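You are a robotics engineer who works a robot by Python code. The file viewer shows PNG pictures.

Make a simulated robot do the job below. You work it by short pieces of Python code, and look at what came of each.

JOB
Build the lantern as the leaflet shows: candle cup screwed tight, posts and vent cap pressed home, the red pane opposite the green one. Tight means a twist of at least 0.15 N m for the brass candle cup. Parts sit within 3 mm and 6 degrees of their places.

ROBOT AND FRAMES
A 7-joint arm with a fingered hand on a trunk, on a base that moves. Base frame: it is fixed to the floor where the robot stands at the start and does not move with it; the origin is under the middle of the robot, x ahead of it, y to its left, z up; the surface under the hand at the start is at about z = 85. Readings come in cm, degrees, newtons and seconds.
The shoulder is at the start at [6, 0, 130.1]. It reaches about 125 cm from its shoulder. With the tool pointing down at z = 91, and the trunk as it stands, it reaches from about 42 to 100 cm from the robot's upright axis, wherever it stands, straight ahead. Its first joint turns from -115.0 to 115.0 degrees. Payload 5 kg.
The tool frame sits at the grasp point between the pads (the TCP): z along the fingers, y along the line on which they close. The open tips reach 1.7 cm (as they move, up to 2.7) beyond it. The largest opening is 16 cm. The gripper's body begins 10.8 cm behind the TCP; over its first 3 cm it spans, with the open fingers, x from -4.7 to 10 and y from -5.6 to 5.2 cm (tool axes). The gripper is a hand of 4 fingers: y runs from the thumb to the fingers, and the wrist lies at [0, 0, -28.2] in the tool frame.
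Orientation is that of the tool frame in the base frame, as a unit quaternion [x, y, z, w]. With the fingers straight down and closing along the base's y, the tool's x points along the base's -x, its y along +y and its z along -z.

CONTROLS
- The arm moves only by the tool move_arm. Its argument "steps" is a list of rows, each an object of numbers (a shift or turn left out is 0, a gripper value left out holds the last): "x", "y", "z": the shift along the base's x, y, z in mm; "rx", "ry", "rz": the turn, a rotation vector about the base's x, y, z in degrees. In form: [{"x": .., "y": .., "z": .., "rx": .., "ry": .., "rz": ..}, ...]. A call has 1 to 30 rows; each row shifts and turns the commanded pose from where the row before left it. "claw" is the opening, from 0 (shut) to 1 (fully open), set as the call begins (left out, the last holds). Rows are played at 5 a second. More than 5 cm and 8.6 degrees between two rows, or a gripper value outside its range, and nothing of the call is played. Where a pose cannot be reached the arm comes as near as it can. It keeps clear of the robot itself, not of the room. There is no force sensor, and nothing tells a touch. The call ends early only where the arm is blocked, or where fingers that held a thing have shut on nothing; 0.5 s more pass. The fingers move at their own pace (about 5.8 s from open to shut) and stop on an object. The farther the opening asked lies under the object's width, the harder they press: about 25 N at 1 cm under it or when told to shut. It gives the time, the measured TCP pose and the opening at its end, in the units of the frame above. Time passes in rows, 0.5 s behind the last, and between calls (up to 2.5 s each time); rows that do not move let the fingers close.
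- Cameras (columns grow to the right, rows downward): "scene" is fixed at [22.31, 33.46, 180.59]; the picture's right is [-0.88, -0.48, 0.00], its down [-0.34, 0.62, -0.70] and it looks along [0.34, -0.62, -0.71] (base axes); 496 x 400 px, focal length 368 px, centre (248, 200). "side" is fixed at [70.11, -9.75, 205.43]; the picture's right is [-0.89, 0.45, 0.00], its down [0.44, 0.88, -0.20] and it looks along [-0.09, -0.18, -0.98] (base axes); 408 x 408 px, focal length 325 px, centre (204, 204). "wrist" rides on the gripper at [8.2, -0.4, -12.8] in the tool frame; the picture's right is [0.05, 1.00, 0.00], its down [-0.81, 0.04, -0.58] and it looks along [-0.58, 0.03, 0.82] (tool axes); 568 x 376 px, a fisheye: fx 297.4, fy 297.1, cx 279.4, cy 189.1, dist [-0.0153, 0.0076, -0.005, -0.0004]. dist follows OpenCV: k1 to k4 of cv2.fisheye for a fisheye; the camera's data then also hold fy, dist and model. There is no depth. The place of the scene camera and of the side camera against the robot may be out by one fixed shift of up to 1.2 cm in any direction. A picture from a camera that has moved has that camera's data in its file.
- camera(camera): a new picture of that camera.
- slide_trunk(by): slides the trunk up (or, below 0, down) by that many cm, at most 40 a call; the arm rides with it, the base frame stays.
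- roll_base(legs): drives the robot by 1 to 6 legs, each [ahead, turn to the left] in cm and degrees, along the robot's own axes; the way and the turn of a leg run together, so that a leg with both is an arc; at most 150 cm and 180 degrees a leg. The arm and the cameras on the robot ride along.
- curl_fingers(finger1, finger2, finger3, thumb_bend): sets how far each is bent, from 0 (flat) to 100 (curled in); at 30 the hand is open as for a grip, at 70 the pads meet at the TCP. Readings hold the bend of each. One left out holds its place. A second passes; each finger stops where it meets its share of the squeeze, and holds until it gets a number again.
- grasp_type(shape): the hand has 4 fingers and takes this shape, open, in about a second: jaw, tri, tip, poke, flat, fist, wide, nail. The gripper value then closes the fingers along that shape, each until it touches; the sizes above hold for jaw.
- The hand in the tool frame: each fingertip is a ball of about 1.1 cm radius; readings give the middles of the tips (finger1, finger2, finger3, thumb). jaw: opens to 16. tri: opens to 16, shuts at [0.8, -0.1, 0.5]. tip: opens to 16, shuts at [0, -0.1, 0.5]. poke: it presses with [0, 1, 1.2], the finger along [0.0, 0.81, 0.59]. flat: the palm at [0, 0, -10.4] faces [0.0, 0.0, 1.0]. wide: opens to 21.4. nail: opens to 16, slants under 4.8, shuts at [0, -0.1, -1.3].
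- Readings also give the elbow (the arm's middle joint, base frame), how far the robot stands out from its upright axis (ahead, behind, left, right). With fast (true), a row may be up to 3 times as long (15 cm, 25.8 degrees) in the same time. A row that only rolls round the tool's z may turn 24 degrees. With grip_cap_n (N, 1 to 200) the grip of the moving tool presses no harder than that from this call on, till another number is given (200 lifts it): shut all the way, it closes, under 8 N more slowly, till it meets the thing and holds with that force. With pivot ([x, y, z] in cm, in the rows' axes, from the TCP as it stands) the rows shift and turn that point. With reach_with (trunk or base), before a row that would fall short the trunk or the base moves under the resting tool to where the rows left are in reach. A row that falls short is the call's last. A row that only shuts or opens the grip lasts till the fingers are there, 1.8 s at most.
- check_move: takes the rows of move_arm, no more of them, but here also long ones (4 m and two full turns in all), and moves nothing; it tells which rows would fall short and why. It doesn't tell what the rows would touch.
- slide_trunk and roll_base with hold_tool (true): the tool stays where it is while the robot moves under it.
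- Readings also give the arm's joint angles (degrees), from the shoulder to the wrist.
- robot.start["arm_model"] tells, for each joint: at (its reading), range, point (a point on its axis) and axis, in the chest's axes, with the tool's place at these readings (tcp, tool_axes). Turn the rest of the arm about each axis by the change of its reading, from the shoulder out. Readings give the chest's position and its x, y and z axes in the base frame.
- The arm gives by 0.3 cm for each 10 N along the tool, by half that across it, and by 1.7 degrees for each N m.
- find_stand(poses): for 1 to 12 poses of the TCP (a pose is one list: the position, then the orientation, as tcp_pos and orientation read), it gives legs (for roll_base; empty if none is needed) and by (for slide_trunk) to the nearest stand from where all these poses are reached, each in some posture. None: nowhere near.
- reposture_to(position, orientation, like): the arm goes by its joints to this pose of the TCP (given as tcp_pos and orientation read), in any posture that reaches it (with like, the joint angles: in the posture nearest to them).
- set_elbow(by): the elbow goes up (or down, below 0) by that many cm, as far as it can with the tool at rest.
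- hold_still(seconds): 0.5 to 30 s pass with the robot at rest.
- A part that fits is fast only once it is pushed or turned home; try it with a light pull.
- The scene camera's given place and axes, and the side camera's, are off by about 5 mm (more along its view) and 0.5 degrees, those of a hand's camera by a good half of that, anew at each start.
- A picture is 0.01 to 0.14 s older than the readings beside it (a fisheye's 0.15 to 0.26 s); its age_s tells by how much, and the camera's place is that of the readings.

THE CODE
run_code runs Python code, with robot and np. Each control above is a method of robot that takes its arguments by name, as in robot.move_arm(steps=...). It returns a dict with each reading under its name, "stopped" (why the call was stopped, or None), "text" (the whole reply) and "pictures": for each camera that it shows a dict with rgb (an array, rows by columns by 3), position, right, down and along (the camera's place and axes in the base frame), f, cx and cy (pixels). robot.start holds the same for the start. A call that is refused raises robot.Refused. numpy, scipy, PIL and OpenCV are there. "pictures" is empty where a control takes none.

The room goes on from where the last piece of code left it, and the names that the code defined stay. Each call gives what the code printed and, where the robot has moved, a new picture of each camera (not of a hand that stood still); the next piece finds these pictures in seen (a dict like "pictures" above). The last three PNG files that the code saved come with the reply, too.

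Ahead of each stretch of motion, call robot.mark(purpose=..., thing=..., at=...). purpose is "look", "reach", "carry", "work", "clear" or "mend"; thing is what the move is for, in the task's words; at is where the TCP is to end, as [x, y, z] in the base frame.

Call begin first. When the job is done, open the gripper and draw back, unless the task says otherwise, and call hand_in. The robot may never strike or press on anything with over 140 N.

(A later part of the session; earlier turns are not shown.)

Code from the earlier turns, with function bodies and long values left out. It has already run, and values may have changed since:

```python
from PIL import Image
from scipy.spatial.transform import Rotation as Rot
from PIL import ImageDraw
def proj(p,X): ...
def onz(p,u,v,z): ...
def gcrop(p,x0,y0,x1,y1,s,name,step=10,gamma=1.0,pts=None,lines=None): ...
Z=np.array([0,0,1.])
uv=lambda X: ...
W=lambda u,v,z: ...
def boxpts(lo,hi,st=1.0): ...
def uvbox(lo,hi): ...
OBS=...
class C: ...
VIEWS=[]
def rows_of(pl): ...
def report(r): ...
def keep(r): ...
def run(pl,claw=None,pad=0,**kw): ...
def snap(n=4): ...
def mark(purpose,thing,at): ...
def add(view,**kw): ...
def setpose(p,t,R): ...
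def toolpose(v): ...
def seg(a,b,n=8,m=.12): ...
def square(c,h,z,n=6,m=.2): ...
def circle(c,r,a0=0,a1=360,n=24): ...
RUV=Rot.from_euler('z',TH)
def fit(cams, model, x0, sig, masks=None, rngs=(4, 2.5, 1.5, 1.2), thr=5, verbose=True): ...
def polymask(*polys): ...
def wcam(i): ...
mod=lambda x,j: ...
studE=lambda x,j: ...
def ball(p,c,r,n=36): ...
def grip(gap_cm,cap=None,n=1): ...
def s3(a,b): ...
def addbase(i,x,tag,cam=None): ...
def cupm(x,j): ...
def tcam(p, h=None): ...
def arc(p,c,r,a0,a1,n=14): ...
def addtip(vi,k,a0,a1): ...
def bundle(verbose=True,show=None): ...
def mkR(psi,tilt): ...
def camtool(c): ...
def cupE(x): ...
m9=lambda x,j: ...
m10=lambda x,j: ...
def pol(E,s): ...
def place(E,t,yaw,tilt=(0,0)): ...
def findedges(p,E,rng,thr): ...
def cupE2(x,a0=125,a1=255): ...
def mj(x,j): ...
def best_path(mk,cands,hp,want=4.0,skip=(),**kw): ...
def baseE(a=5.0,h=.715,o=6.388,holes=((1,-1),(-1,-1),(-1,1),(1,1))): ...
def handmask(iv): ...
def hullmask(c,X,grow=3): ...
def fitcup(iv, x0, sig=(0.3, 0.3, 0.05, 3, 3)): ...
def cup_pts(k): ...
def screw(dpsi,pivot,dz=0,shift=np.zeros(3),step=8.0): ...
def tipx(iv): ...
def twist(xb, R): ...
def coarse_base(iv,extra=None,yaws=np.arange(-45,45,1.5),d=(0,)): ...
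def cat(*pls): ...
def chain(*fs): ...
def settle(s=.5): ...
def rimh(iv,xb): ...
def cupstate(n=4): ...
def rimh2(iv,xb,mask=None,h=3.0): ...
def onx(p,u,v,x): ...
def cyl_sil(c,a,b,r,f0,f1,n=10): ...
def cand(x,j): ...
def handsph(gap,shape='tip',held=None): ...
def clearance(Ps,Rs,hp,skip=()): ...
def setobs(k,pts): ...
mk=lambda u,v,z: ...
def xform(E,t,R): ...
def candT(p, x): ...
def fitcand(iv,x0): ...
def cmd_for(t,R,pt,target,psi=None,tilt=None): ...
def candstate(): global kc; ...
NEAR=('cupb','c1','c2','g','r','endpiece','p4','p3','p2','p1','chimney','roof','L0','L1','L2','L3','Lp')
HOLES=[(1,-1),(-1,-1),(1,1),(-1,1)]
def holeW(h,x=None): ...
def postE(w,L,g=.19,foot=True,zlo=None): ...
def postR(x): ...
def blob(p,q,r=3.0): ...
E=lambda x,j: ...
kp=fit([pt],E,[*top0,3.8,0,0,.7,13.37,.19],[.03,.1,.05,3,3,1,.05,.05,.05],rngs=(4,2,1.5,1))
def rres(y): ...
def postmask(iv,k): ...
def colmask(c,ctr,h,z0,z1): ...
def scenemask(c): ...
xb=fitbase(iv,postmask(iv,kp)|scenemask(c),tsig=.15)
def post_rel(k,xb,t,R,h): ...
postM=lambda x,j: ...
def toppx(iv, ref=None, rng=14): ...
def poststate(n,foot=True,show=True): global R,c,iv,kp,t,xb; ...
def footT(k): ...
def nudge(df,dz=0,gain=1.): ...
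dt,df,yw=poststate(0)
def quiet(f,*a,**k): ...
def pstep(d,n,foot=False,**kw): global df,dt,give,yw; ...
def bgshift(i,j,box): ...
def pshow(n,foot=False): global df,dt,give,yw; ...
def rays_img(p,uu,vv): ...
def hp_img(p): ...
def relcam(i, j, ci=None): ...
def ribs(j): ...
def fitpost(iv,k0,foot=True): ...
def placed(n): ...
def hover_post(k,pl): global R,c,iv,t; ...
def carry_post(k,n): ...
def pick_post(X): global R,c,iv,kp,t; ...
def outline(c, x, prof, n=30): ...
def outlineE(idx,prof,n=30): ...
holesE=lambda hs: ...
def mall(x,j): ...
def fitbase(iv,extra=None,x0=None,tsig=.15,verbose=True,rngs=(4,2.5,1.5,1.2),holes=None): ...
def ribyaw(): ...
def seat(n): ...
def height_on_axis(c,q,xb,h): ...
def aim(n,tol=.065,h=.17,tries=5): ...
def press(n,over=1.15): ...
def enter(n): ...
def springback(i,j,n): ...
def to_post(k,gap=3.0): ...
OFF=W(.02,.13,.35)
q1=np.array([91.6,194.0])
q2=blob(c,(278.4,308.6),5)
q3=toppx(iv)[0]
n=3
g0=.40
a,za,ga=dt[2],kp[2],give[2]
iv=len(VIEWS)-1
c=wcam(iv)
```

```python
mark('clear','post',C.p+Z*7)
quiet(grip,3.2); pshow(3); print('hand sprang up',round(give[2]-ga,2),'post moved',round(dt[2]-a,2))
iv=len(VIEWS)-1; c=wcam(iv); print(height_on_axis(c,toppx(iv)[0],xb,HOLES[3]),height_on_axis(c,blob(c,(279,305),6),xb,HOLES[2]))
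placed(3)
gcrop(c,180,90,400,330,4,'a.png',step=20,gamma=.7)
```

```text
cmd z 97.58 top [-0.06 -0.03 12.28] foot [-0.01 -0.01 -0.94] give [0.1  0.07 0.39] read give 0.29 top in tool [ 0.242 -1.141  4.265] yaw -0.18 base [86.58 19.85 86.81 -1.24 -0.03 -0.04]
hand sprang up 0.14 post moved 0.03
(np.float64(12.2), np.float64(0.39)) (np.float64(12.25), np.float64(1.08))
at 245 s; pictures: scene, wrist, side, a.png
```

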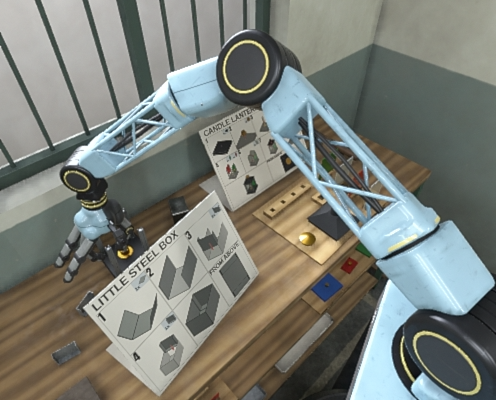

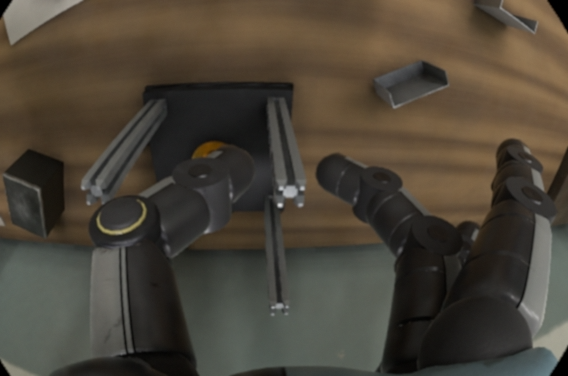

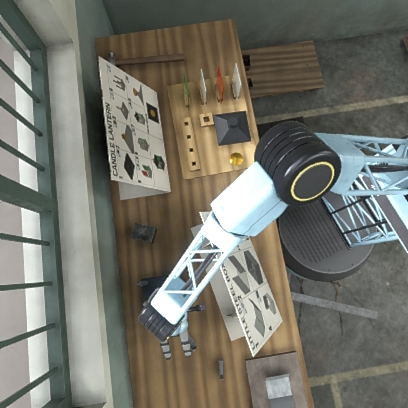

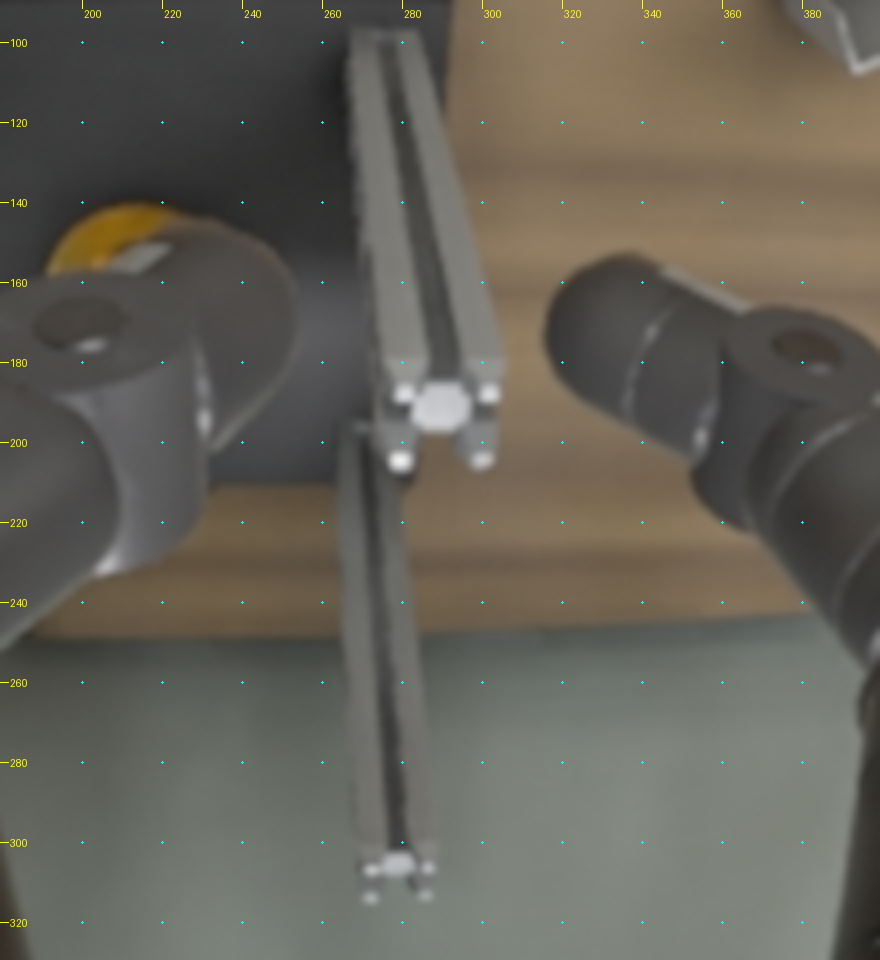

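```python
def sheet(ids,name,s=1.0,cols=2):
    ims=[]
    for i in ids:
        im=Image.fromarray(np.clip(VIEWS[i]['rgbf'],0,255).astype(np.uint8)); im=im.resize((int(im.width*s),int(im.height*s)),Image.BICUBIC); ImageDraw.Draw(im).text((30,5),str(i),fill=(255,255,0)); ims.append(im)
    w,h=ims[0].size; S=Image.new('RGB',(w*cols,h*((len(ims)+cols-1)//cols)))
    for k,im in enumerate(ims): S.paste(im,(w*(k%cols),h*(k//cols)))
    S.save(name)
sheet([0,1,8,9,28,29],'a.png',1.3); sheet([33,34,71,72,82,94],'b.png',1.3)
for i in [0,1,8,9,28,29,33,34,71,72,82,94]: print(i,uv(VIEWS[i]['position']),uv(VIEWS[i]['along']))
print(len(VIEWS))
```

```text
0 [ 31.5  -45.25 126.57] [ 0.54  0.21 -0.82]
1 [ 55.07 -31.73 131.54] [ 0.57  0.07 -0.82]
8 [ 54.81 -33.07 117.77] [ 0.53  0.23 -0.81]
9 [ 54.5  -32.32 104.25] [ 0.61  0.17 -0.77]
28 [ 53.16 -47.39 109.51] [ 0.51  0.29 -0.81]
29 [ 52.91 -47.19 104.65] [ 0.51  0.29 -0.81]
33 [ 66.25 -18.31 116.2 ] [ 0.1  -0.57 -0.82]
34 [ 66.1  -17.88 110.88] [ 0.1  -0.57 -0.82]
71 [ 66.42 -23.69 115.89] [ 0.1  -0.57 -0.82]
72 [ 66.48 -23.51 111.05] [ 0.1  -0.57 -0.82]
82 [ 66.43 -29.23 115.82] [ 0.1  -0.57 -0.81]
94 [ 66.58 -34.55 115.97] [ 0.1  -0.57 -0.82]
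105
at 245 s; pictures: a.png, b.png
```

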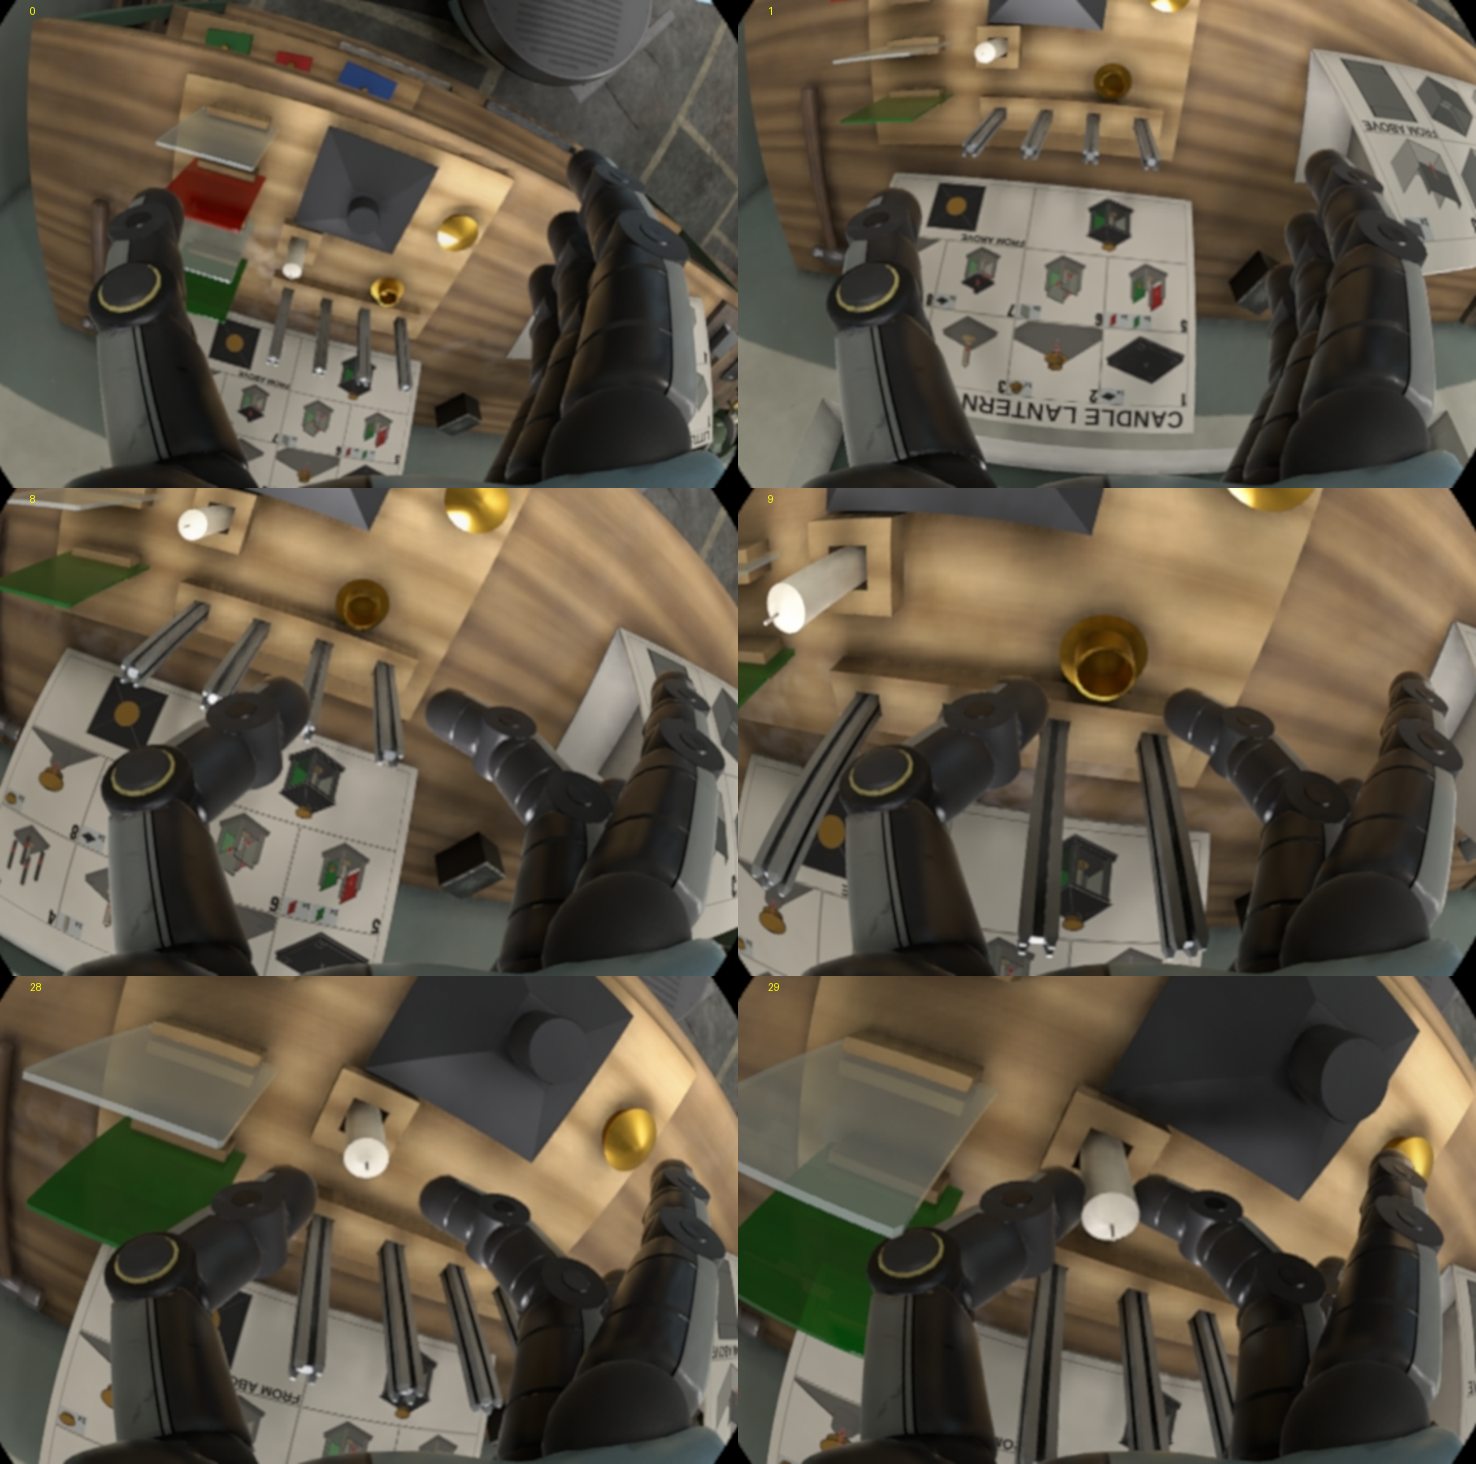

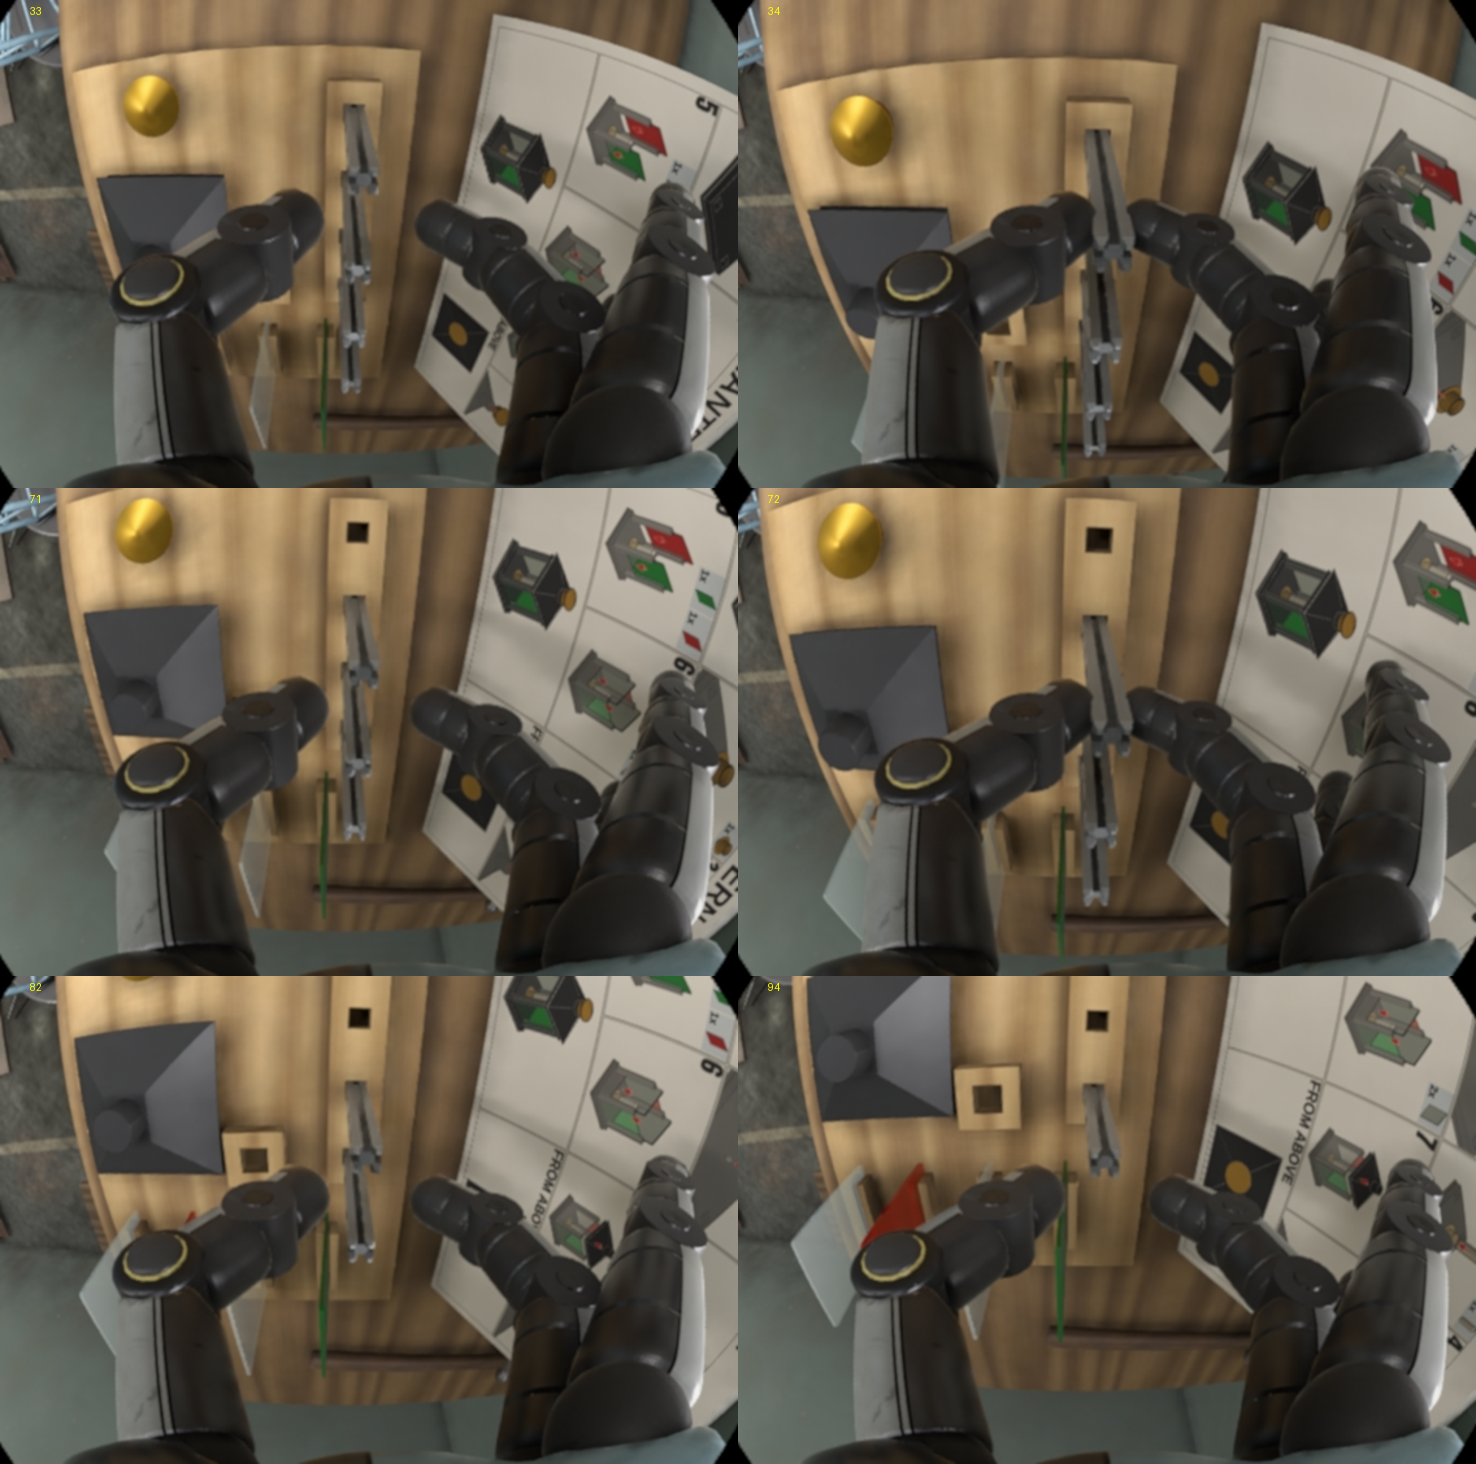

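```python
gcrop(wcam(28),5,20,225,220,6,'a.png',step=20,gamma=.8); gcrop(wcam(29),0,30,210,300,5,'b.png',step=20,gamma=.8); gcrop(wcam(8),0,0,130,100,10,'c.png',step=10,gamma=.8)
```

```text
at 245 s; pictures: a.png, b.png, c.png
```

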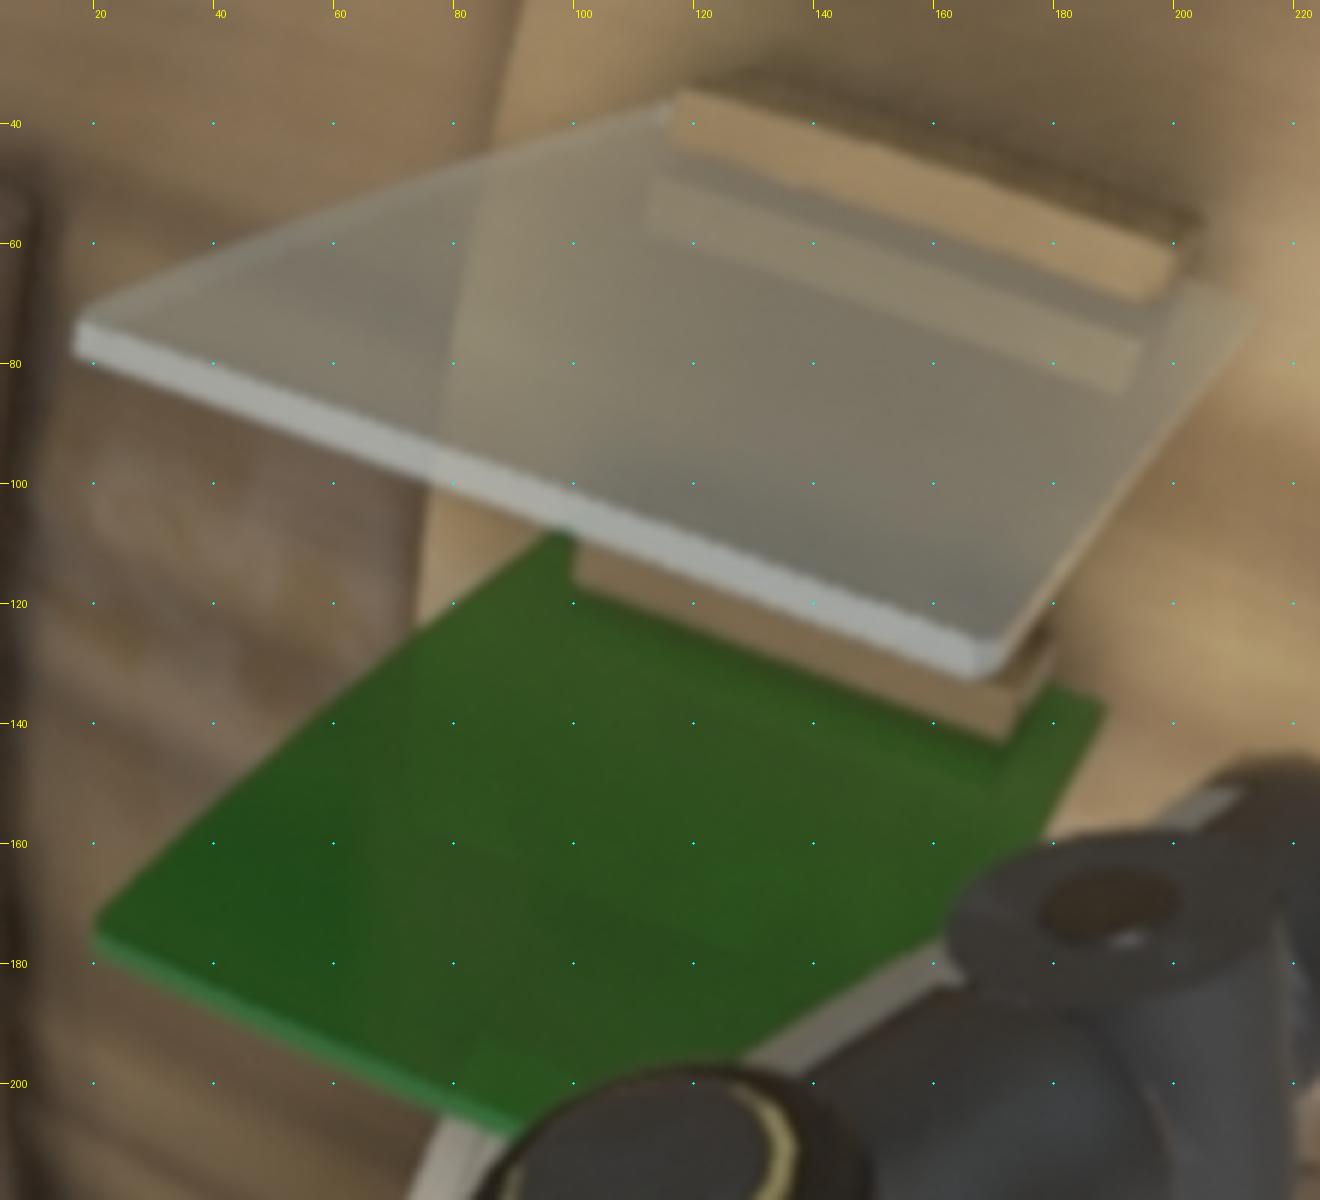

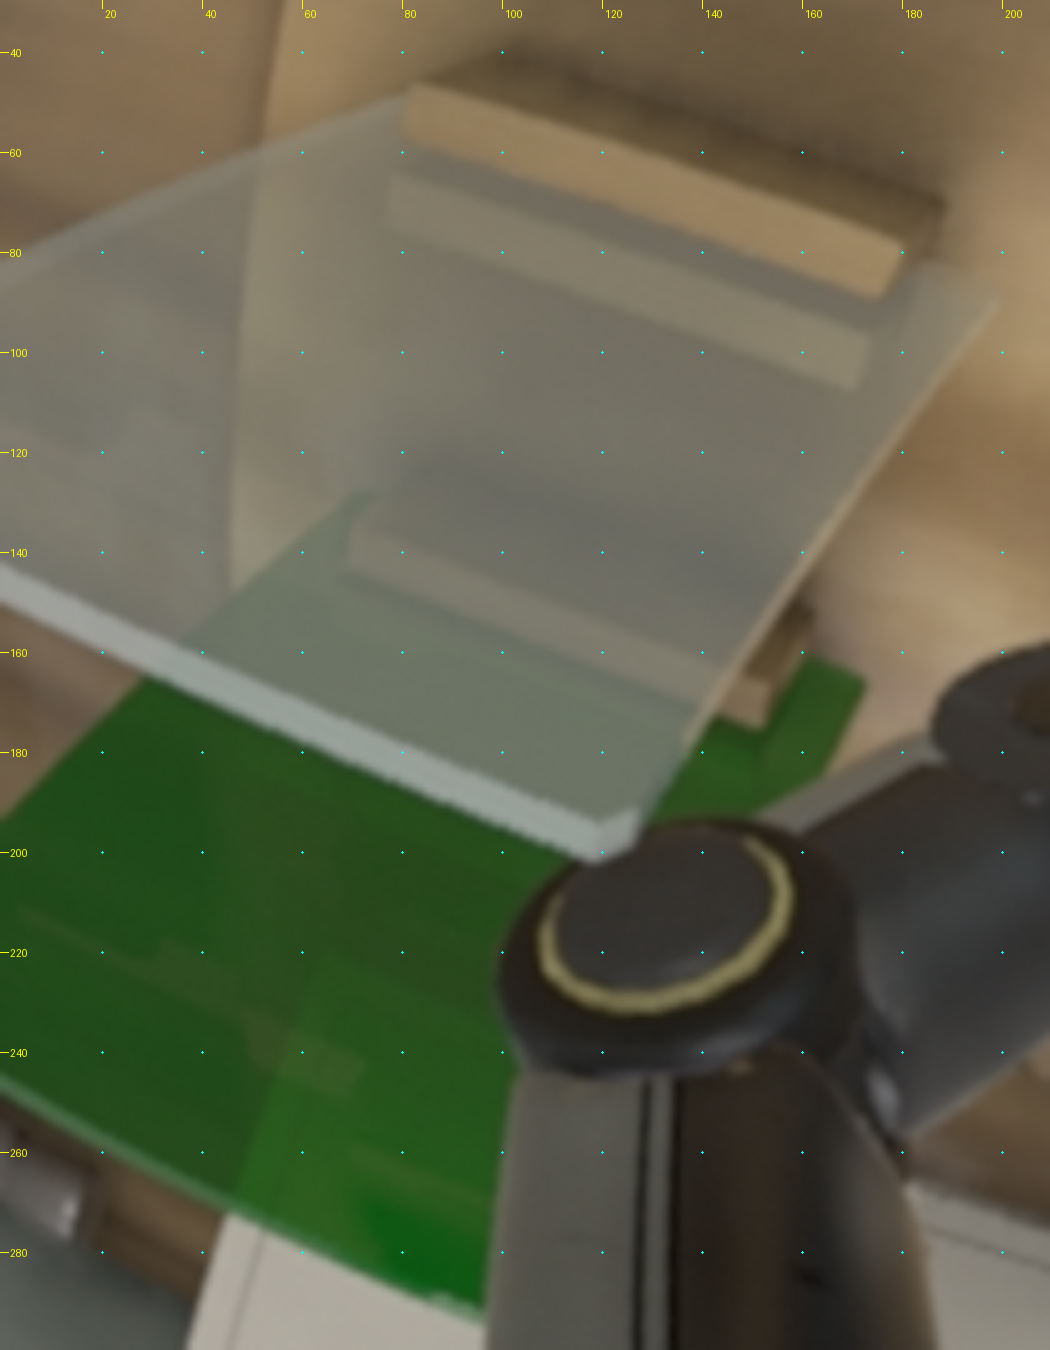

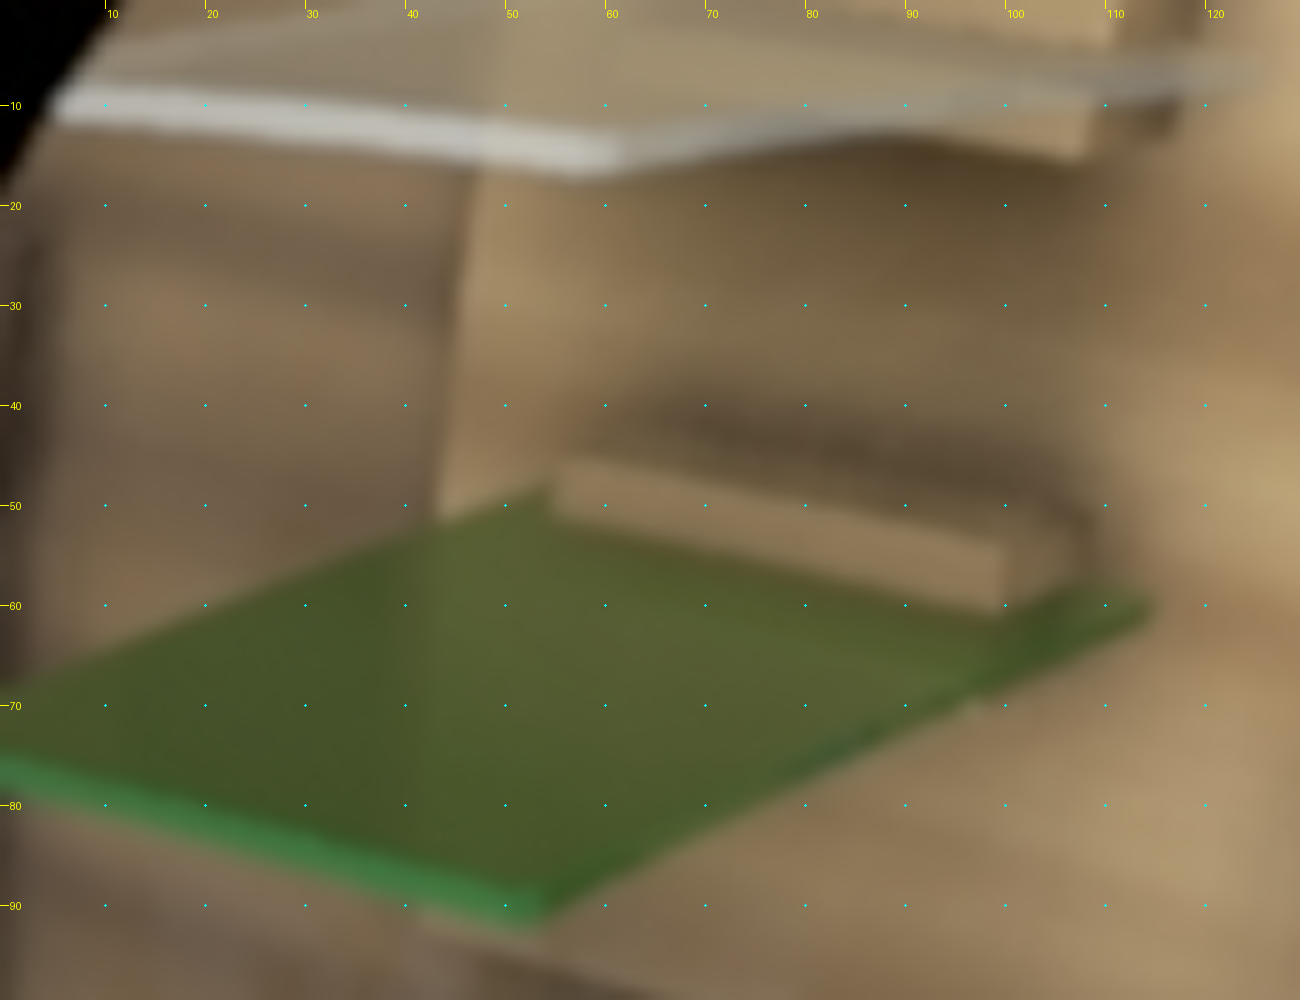

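```python
def boxsil(cam_pos,t,R,half,n=(10,10,10),m=.08,extra=()):
    # silhouette edges of a box (centre t, rotation R), as seen from cam_pos; returns samples + edge id
    o=R.inv().apply(cam_pos-t); h=np.array(half,float); out=[]
    for ax in range(3):
        a,b=[(1,2),(2,0),(0,1)][ax]
        if n[ax]==0: continue
        for sa in(-1,1):
            for sb in(-1,1):
                va=sa*o[a]>h[a]; vb=sb*o[b]>h[b]
                if va!=vb or (va and vb and ax in extra): out.append((ax,sa,sb))
    return out
def boxE(ids,t,R,half,n=(10,10,10),m=.06):
    h=np.array(half,float); E=[]
    for ax,sa,sb in ids:
        a,b=[(1,2),(2,0),(0,1)][ax]; p=np.zeros(3); p[a]=sa*h[a]; p[b]=sb*h[b]; q=p.copy(); p[ax]=-h[ax]; q[ax]=h[ax]; E.append(seg(p,q,n[ax],m))
    return xform(np.vstack(E),t,R)
ZT=85.93
def rackpose(u,v,yaw,lean,H,z=ZT):   # pane axes: x = thickness (u), y = width (v), z = up
    R=RUV*Rot.from_euler('z',yaw,degrees=True)*Rot.from_euler('y',lean,degrees=True); return W(u,v,z)+R.apply([0,0,H/2]),R
def shifted(c,d):
    c=dict(c); c['position']=c['position']+d; return c
ids=[1,8,28,29,94,82,71]; cams=[wcam(i) for i in ids]; masks=[handmask(i) for i in ids]
x0=np.array([66.25,-53.5,1.5,0, 59.75,-53.7,1.5,0, .3,9.2,11.9]+[0]*(3*len(ids)))
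sig=[1,1,2,3]*2+[.1,.5,.5]+[.06]*(3*len(ids))
def mk(x,j,x0=x0):
    E=[]
    for k in(0,4):
        hf=np.array(x[8:11])/2; t0,R0_=rackpose(*x0[k:k+4],x0[10]); t,R=rackpose(*x[k:k+4],x[10])
        idd=[e for e in boxsil(cams[j]['position'],t0,R0_,x0[8:11]/2,n=(0,1,1),extra=(1,)) if not(e[0]==1 and e[1]<0)]
        E.append(boxE(idd,t+x[11+3*j:14+3*j],R,hf,n=(0,14,14),m=.08))
    return np.vstack(E)
x=fit(cams,mk,x0,sig,masks=masks,rngs=(2.5,1.5,1.2,1.0),thr=5)
for nm,j,box,s in(('a.png',2,(5,20,225,220),6),('b.png',1,(0,0,130,100),10),('c.png',4,(160,130,300,320),6)):
    gcrop(cams[j],*box,s,nm,step=20,gamma=.8,pts=mk(x,j)[fit.D[j][2],:3])
```

```text
fit [ 66.538 -53.484   1.348  -1.569  60.071 -53.662   1.468  -1.563   0.324   9.089  11.952   0.068   0.164  -0.12   -0.024  -0.088  -0.128  -0.022  -0.128
   0.013  -0.07    0.013   0.068   0.035  -0.011  -0.03    0.027   0.023   0.038  -0.012   0.028   0.16 ] sd [0.028 0.042 0.048 0.048 0.025 0.043 0.043 0.054 0.003 0.026 0.042 0.025 0.037 0.048 0.025 0.036 0.034 0.03  0.03  0.03  0.03  0.03  0.033 0.03  0.04  0.058
 0.031 0.044 0.044 0.032 0.042 0.038] n 517 med px 0.12
at 245 s; pictures: a.png, b.png, c.png
```

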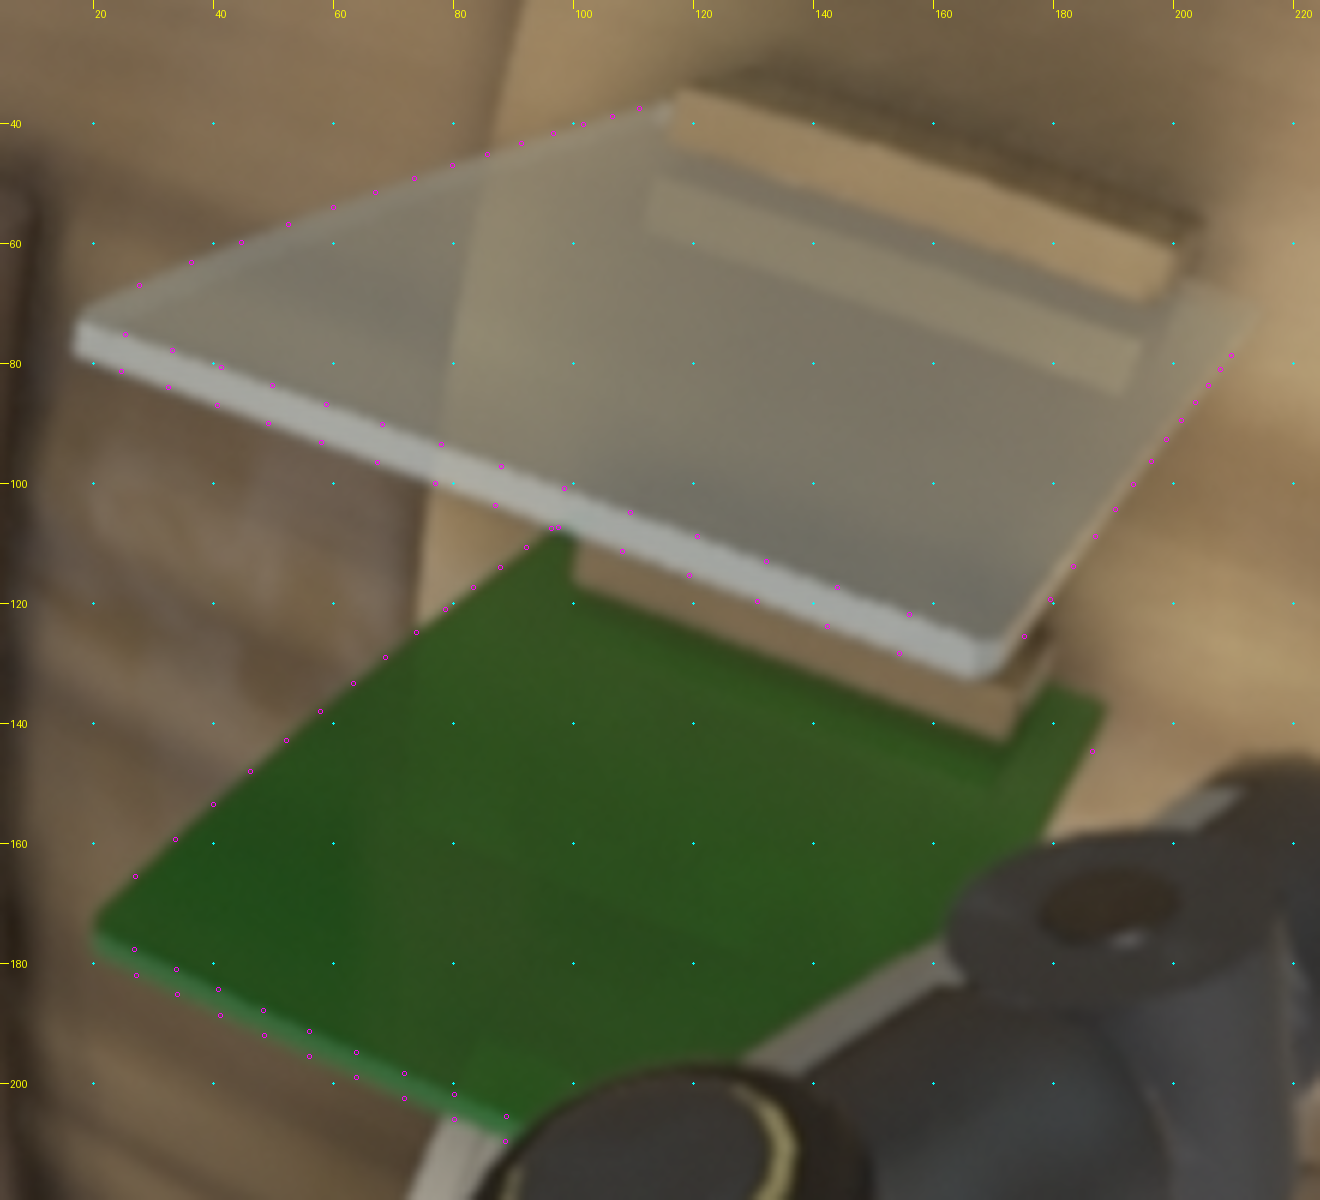

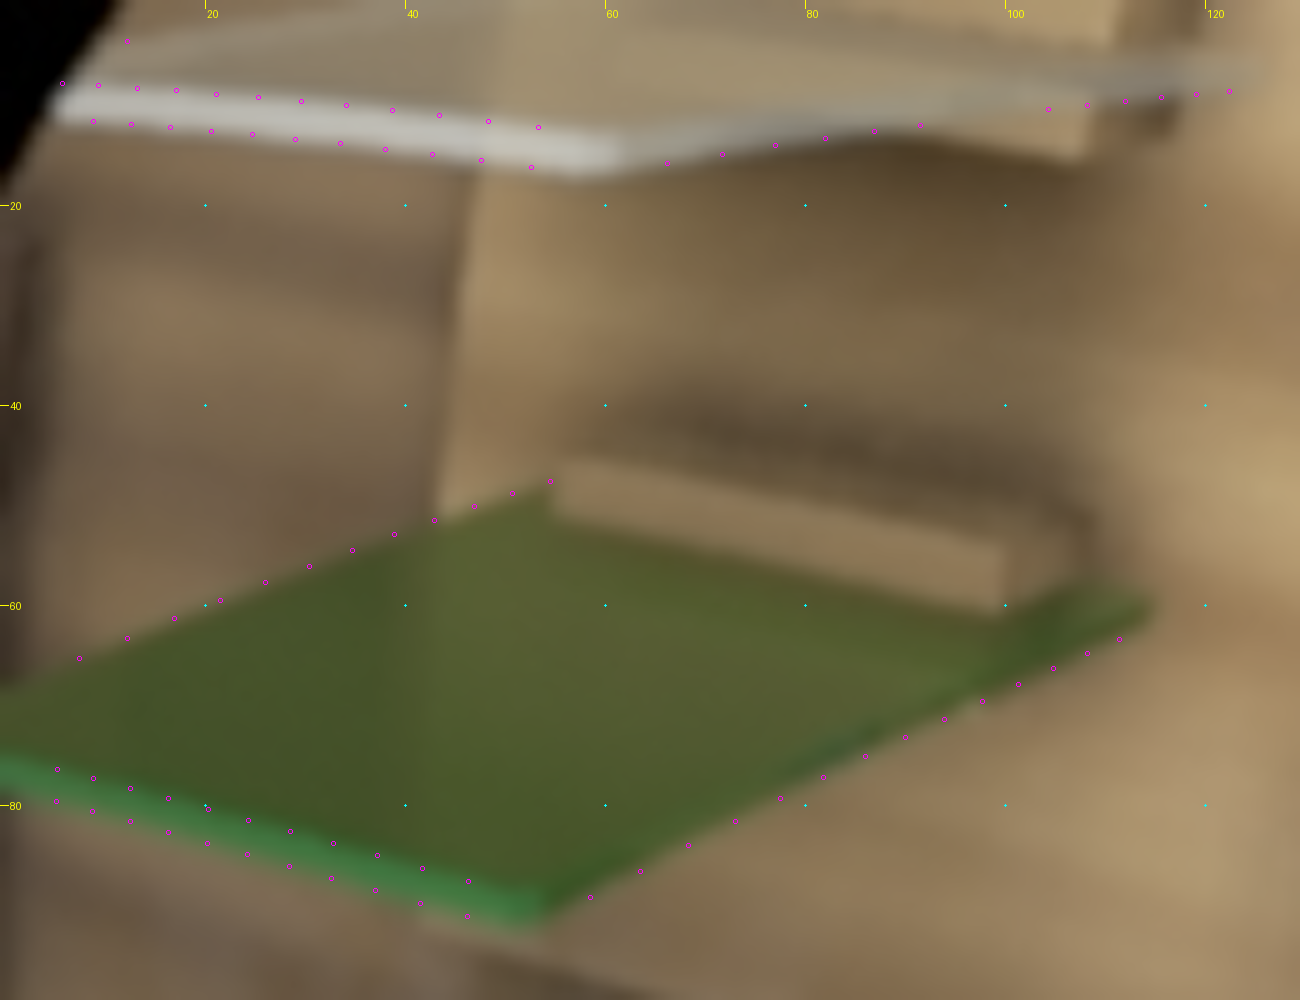

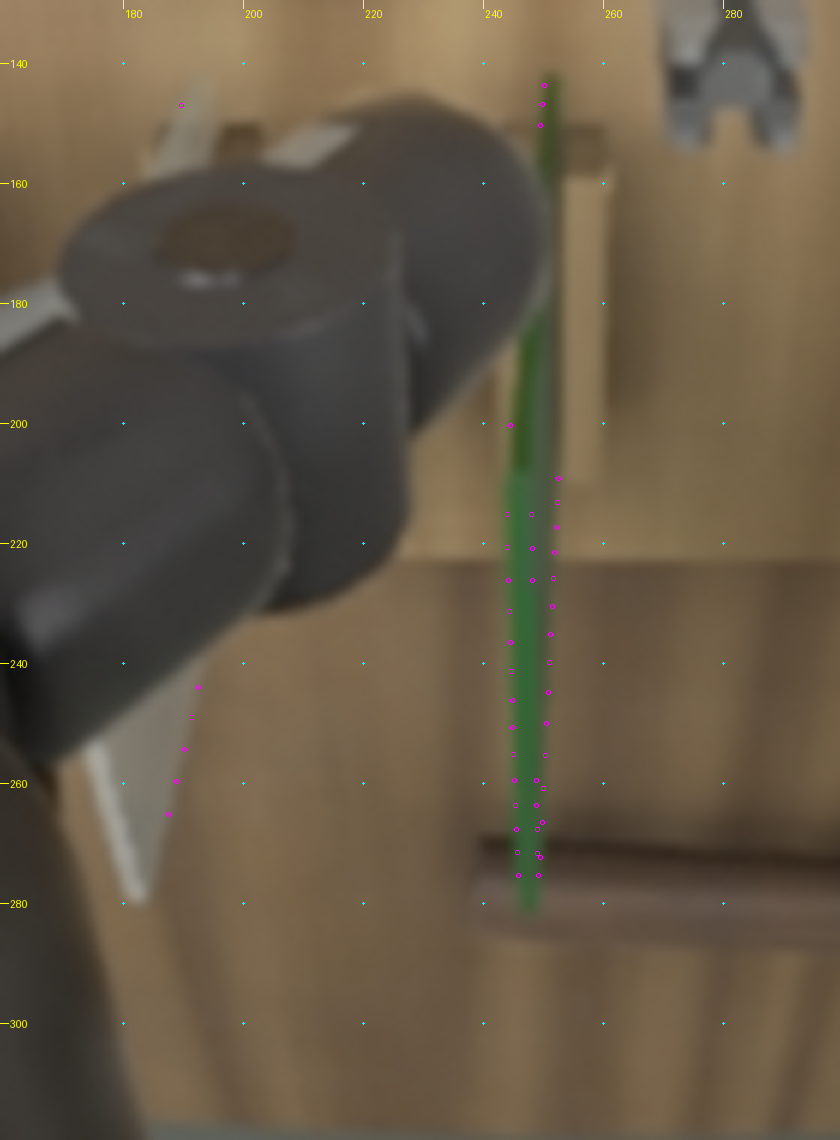

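```python
PW,PH,PTK=9.1,11.93,.3
PANE={'g':[66.54,-53.48,1.4,-1.57],'c1':[60.07,-53.66,1.45,-1.56],'r':[53.6,-53.83,1.45,-1.5],'c2':[47.13,-54.0,1.45,-1.5]}
def panepts(t,R): return R.apply(boxpts((-.15,-PW/2,-PH/2),(.15,PW/2,PH/2),.4))+t
for k,a in PANE.items(): setobs(k,panepts(*rackpose(*a,PH)))
print(list(OBS), NEAR, uv(OFF))
PIN=np.array([0,.03,.5]); TL=(-5,0,0); DEP=1.5
def panegrasp(k):
    t,R=rackpose(*PANE[k],PH); G=t+R.apply([0,0,PH/2-DEP]); psi=-108+PANE[k][2]
    return G-mkR(psi,TL).apply(PIN)-OFF,psi
g,psi=panegrasp('g'); print(uv(g),psi)
for gap in(2,2.6,3.2): print(gap,clearance([g+OFF],[mkR(psi,TL)],handsph(gap,'jaw')))
sv=(C.p.copy(),C.R,C.psi,C.tilt.copy())
up=C.p+Z*6.5; print(clearance([up+OFF],[C.R],handsph(16,'jaw')))
C.p=up
pl,cl=best_path(lambda u,v,z,z2:[W(u,v,z),g+Z*z2,g+Z*4.2],[(u,v,z,z2) for u in(74,77,80) for v in(-6,-11,-16) for z in(106,109) for z2 in(7,9)],handsph(10,'jaw'),skip=('g','c1','L0','L1','L2','L3'),psi=psi,tilt=TL,blend=[15,5],turn=(.1,.9))
print(clearance(pl['Ps'],pl['Rs'],handsph(16,'jaw')))
C.p,C.R,C.psi,C.tilt=sv
```

```text
['steel leaflet', 'lantern leaflet', 'wall', 'window', 'box', 'endpiece', 'chimney', 'g', 'c1', 'r', 'c2', 'roof', 'cupb', 'L0', 'L1', 'L2', 'L3'] ('cupb', 'c1', 'c2', 'g', 'r', 'endpiece', 'p4', 'p3', 'p2', 'p1', 'chimney', 'roof', 'L0', 'L1', 'L2', 'L3', 'Lp') [0.02 0.13 0.35]
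[ 66.16 -53.62  96.5 ] -106.6
2 {'steel leaflet': 12.0, 'lantern leaflet': 12.0, 'wall': 12.0, 'window': 12.0, 'box': 12.0, 'endpiece': 12.0, 'chimney': 12.0, 'g': 0.8, 'c1': 0.8, 'r': 5.8, 'c2': 11.7, 'roof': 12.0, 'cupb': 12.0, 'L0': 12.0, 'L1': 12.0, 'L2': 12.0, 'L3': 12.0}
2.6 {'steel leaflet': 12.0, 'lantern leaflet': 12.0, 'wall': 12.0, 'window': 12.0, 'box': 12.0, 'endpiece': 12.0, 'chimney': 12.0, 'g': 1.1, 'c1': 0.6, 'r': 5.7, 'c2': 11.6, 'roof': 12.0, 'cupb': 12.0, 'L0': 12.0, 'L1': 12.0, 'L2': 12.0, 'L3': 12.0}
3.2 {'steel leaflet': 12.0, 'lantern leaflet': 12.0, 'wall': 12.0, 'window': 12.0, 'box': 12.0, 'endpiece': 12.0, 'chimney': 12.0, 'g': 1.4, 'c1': 0.5, 'r': 5.6, 'c2': 11.5, 'roof': 12.0, 'cupb': 12.0, 'L0': 12.0, 'L1': 12.0, 'L2': 12.0, 'L3': 12.0}
{'steel leaflet': 8.0, 'lantern leaflet': 12.0, 'wall': 12.0, 'window': 12.0, 'box': 12.0, 'endpiece': 12.0, 'chimney': 12.0, 'g': 12.0, 'c1': 12.0, 'r': 12.0, 'c2': 12.0, 'roof': 12.0, 'cupb': 7.9, 'L0': 9.0, 'L1': 2.6, 'L2': 10.6, 'L3': 8.2}
via (74, -16, 106, 7) rows 21 {'steel leaflet': 4.0, 'lantern leaflet': 7.3, 'wall': 12.0, 'window': 12.0, 'box': 12.0, 'endpiece': 12.0, 'chimney': 12.0, 'r': 5.4, 'c2': 11.5, 'roof': 12.0, 'cupb': 7.9}
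{'steel leaflet': 3.9, 'lantern leaflet': 5.5, 'wall': 12.0, 'window': 12.0, 'box': 12.0, 'endpiece': 12.0, 'chimney': 11.4, 'g': 7.9, 'c1': 1.8, 'r': 2.5, 'c2': 8.7, 'roof': 12.0, 'cupb': 8.1, 'L0': 7.9, 'L1': 2.3, 'L2': 7.8, 'L3': 4.1}
at 245 s; pictures: none, as the robot has not moved
```

```python
iv=len(VIEWS)-1; p=tcam(VIEWS[iv]); print(VIEWS[iv]['rd']['fingertips'],VIEWS[iv]['rd']['finger_gap'])
for nm,q,xs in(('thumb j1',(200,171),(1.3,1.6)),('thumb j1 rim',(174,175),(1.3,1.6)),('thumb knuckle',(121,213),(1.7,2.)),('f2 j',(379,176),(1.1,1.3)),('f2 j rim',(402,185),(1.1,1.3)),('f2 kn',(432,233),(1.2,1.4))):
    print(nm,[onx(p,*q,x).round(2) for x in xs])
gcrop(p,60,120,560,376,3,'a.png',step=20,gamma=.6)
```

```text
[[2.96, 12.39, -1.55], [-0.01, 2.64, 0.59], [-3.02, 12.26, -1.26], [-0.01, -2.81, 0.44]] 3.16
thumb j1 [array([ 1.3 , -3.77, -1.81]), array([ 1.6 , -3.63, -2.27])]
thumb j1 rim [array([ 1.3 , -4.86, -2.2 ]), array([ 1.6 , -4.68, -2.65])]
thumb knuckle [array([ 1.7 , -5.93, -5.34]), array([ 2.  , -5.68, -5.68])]
f2 j [array([ 1.1 ,  4.41, -1.18]), array([ 1.3 ,  4.27, -1.5 ])]
f2 j rim [array([ 1.1 ,  5.4 , -1.84]), array([ 1.3 ,  5.23, -2.14])]
f2 kn [array([ 1.2 ,  5.54, -5.18]), array([ 1.4 ,  5.36, -5.39])]
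at 245 s; pictures: a.png
```

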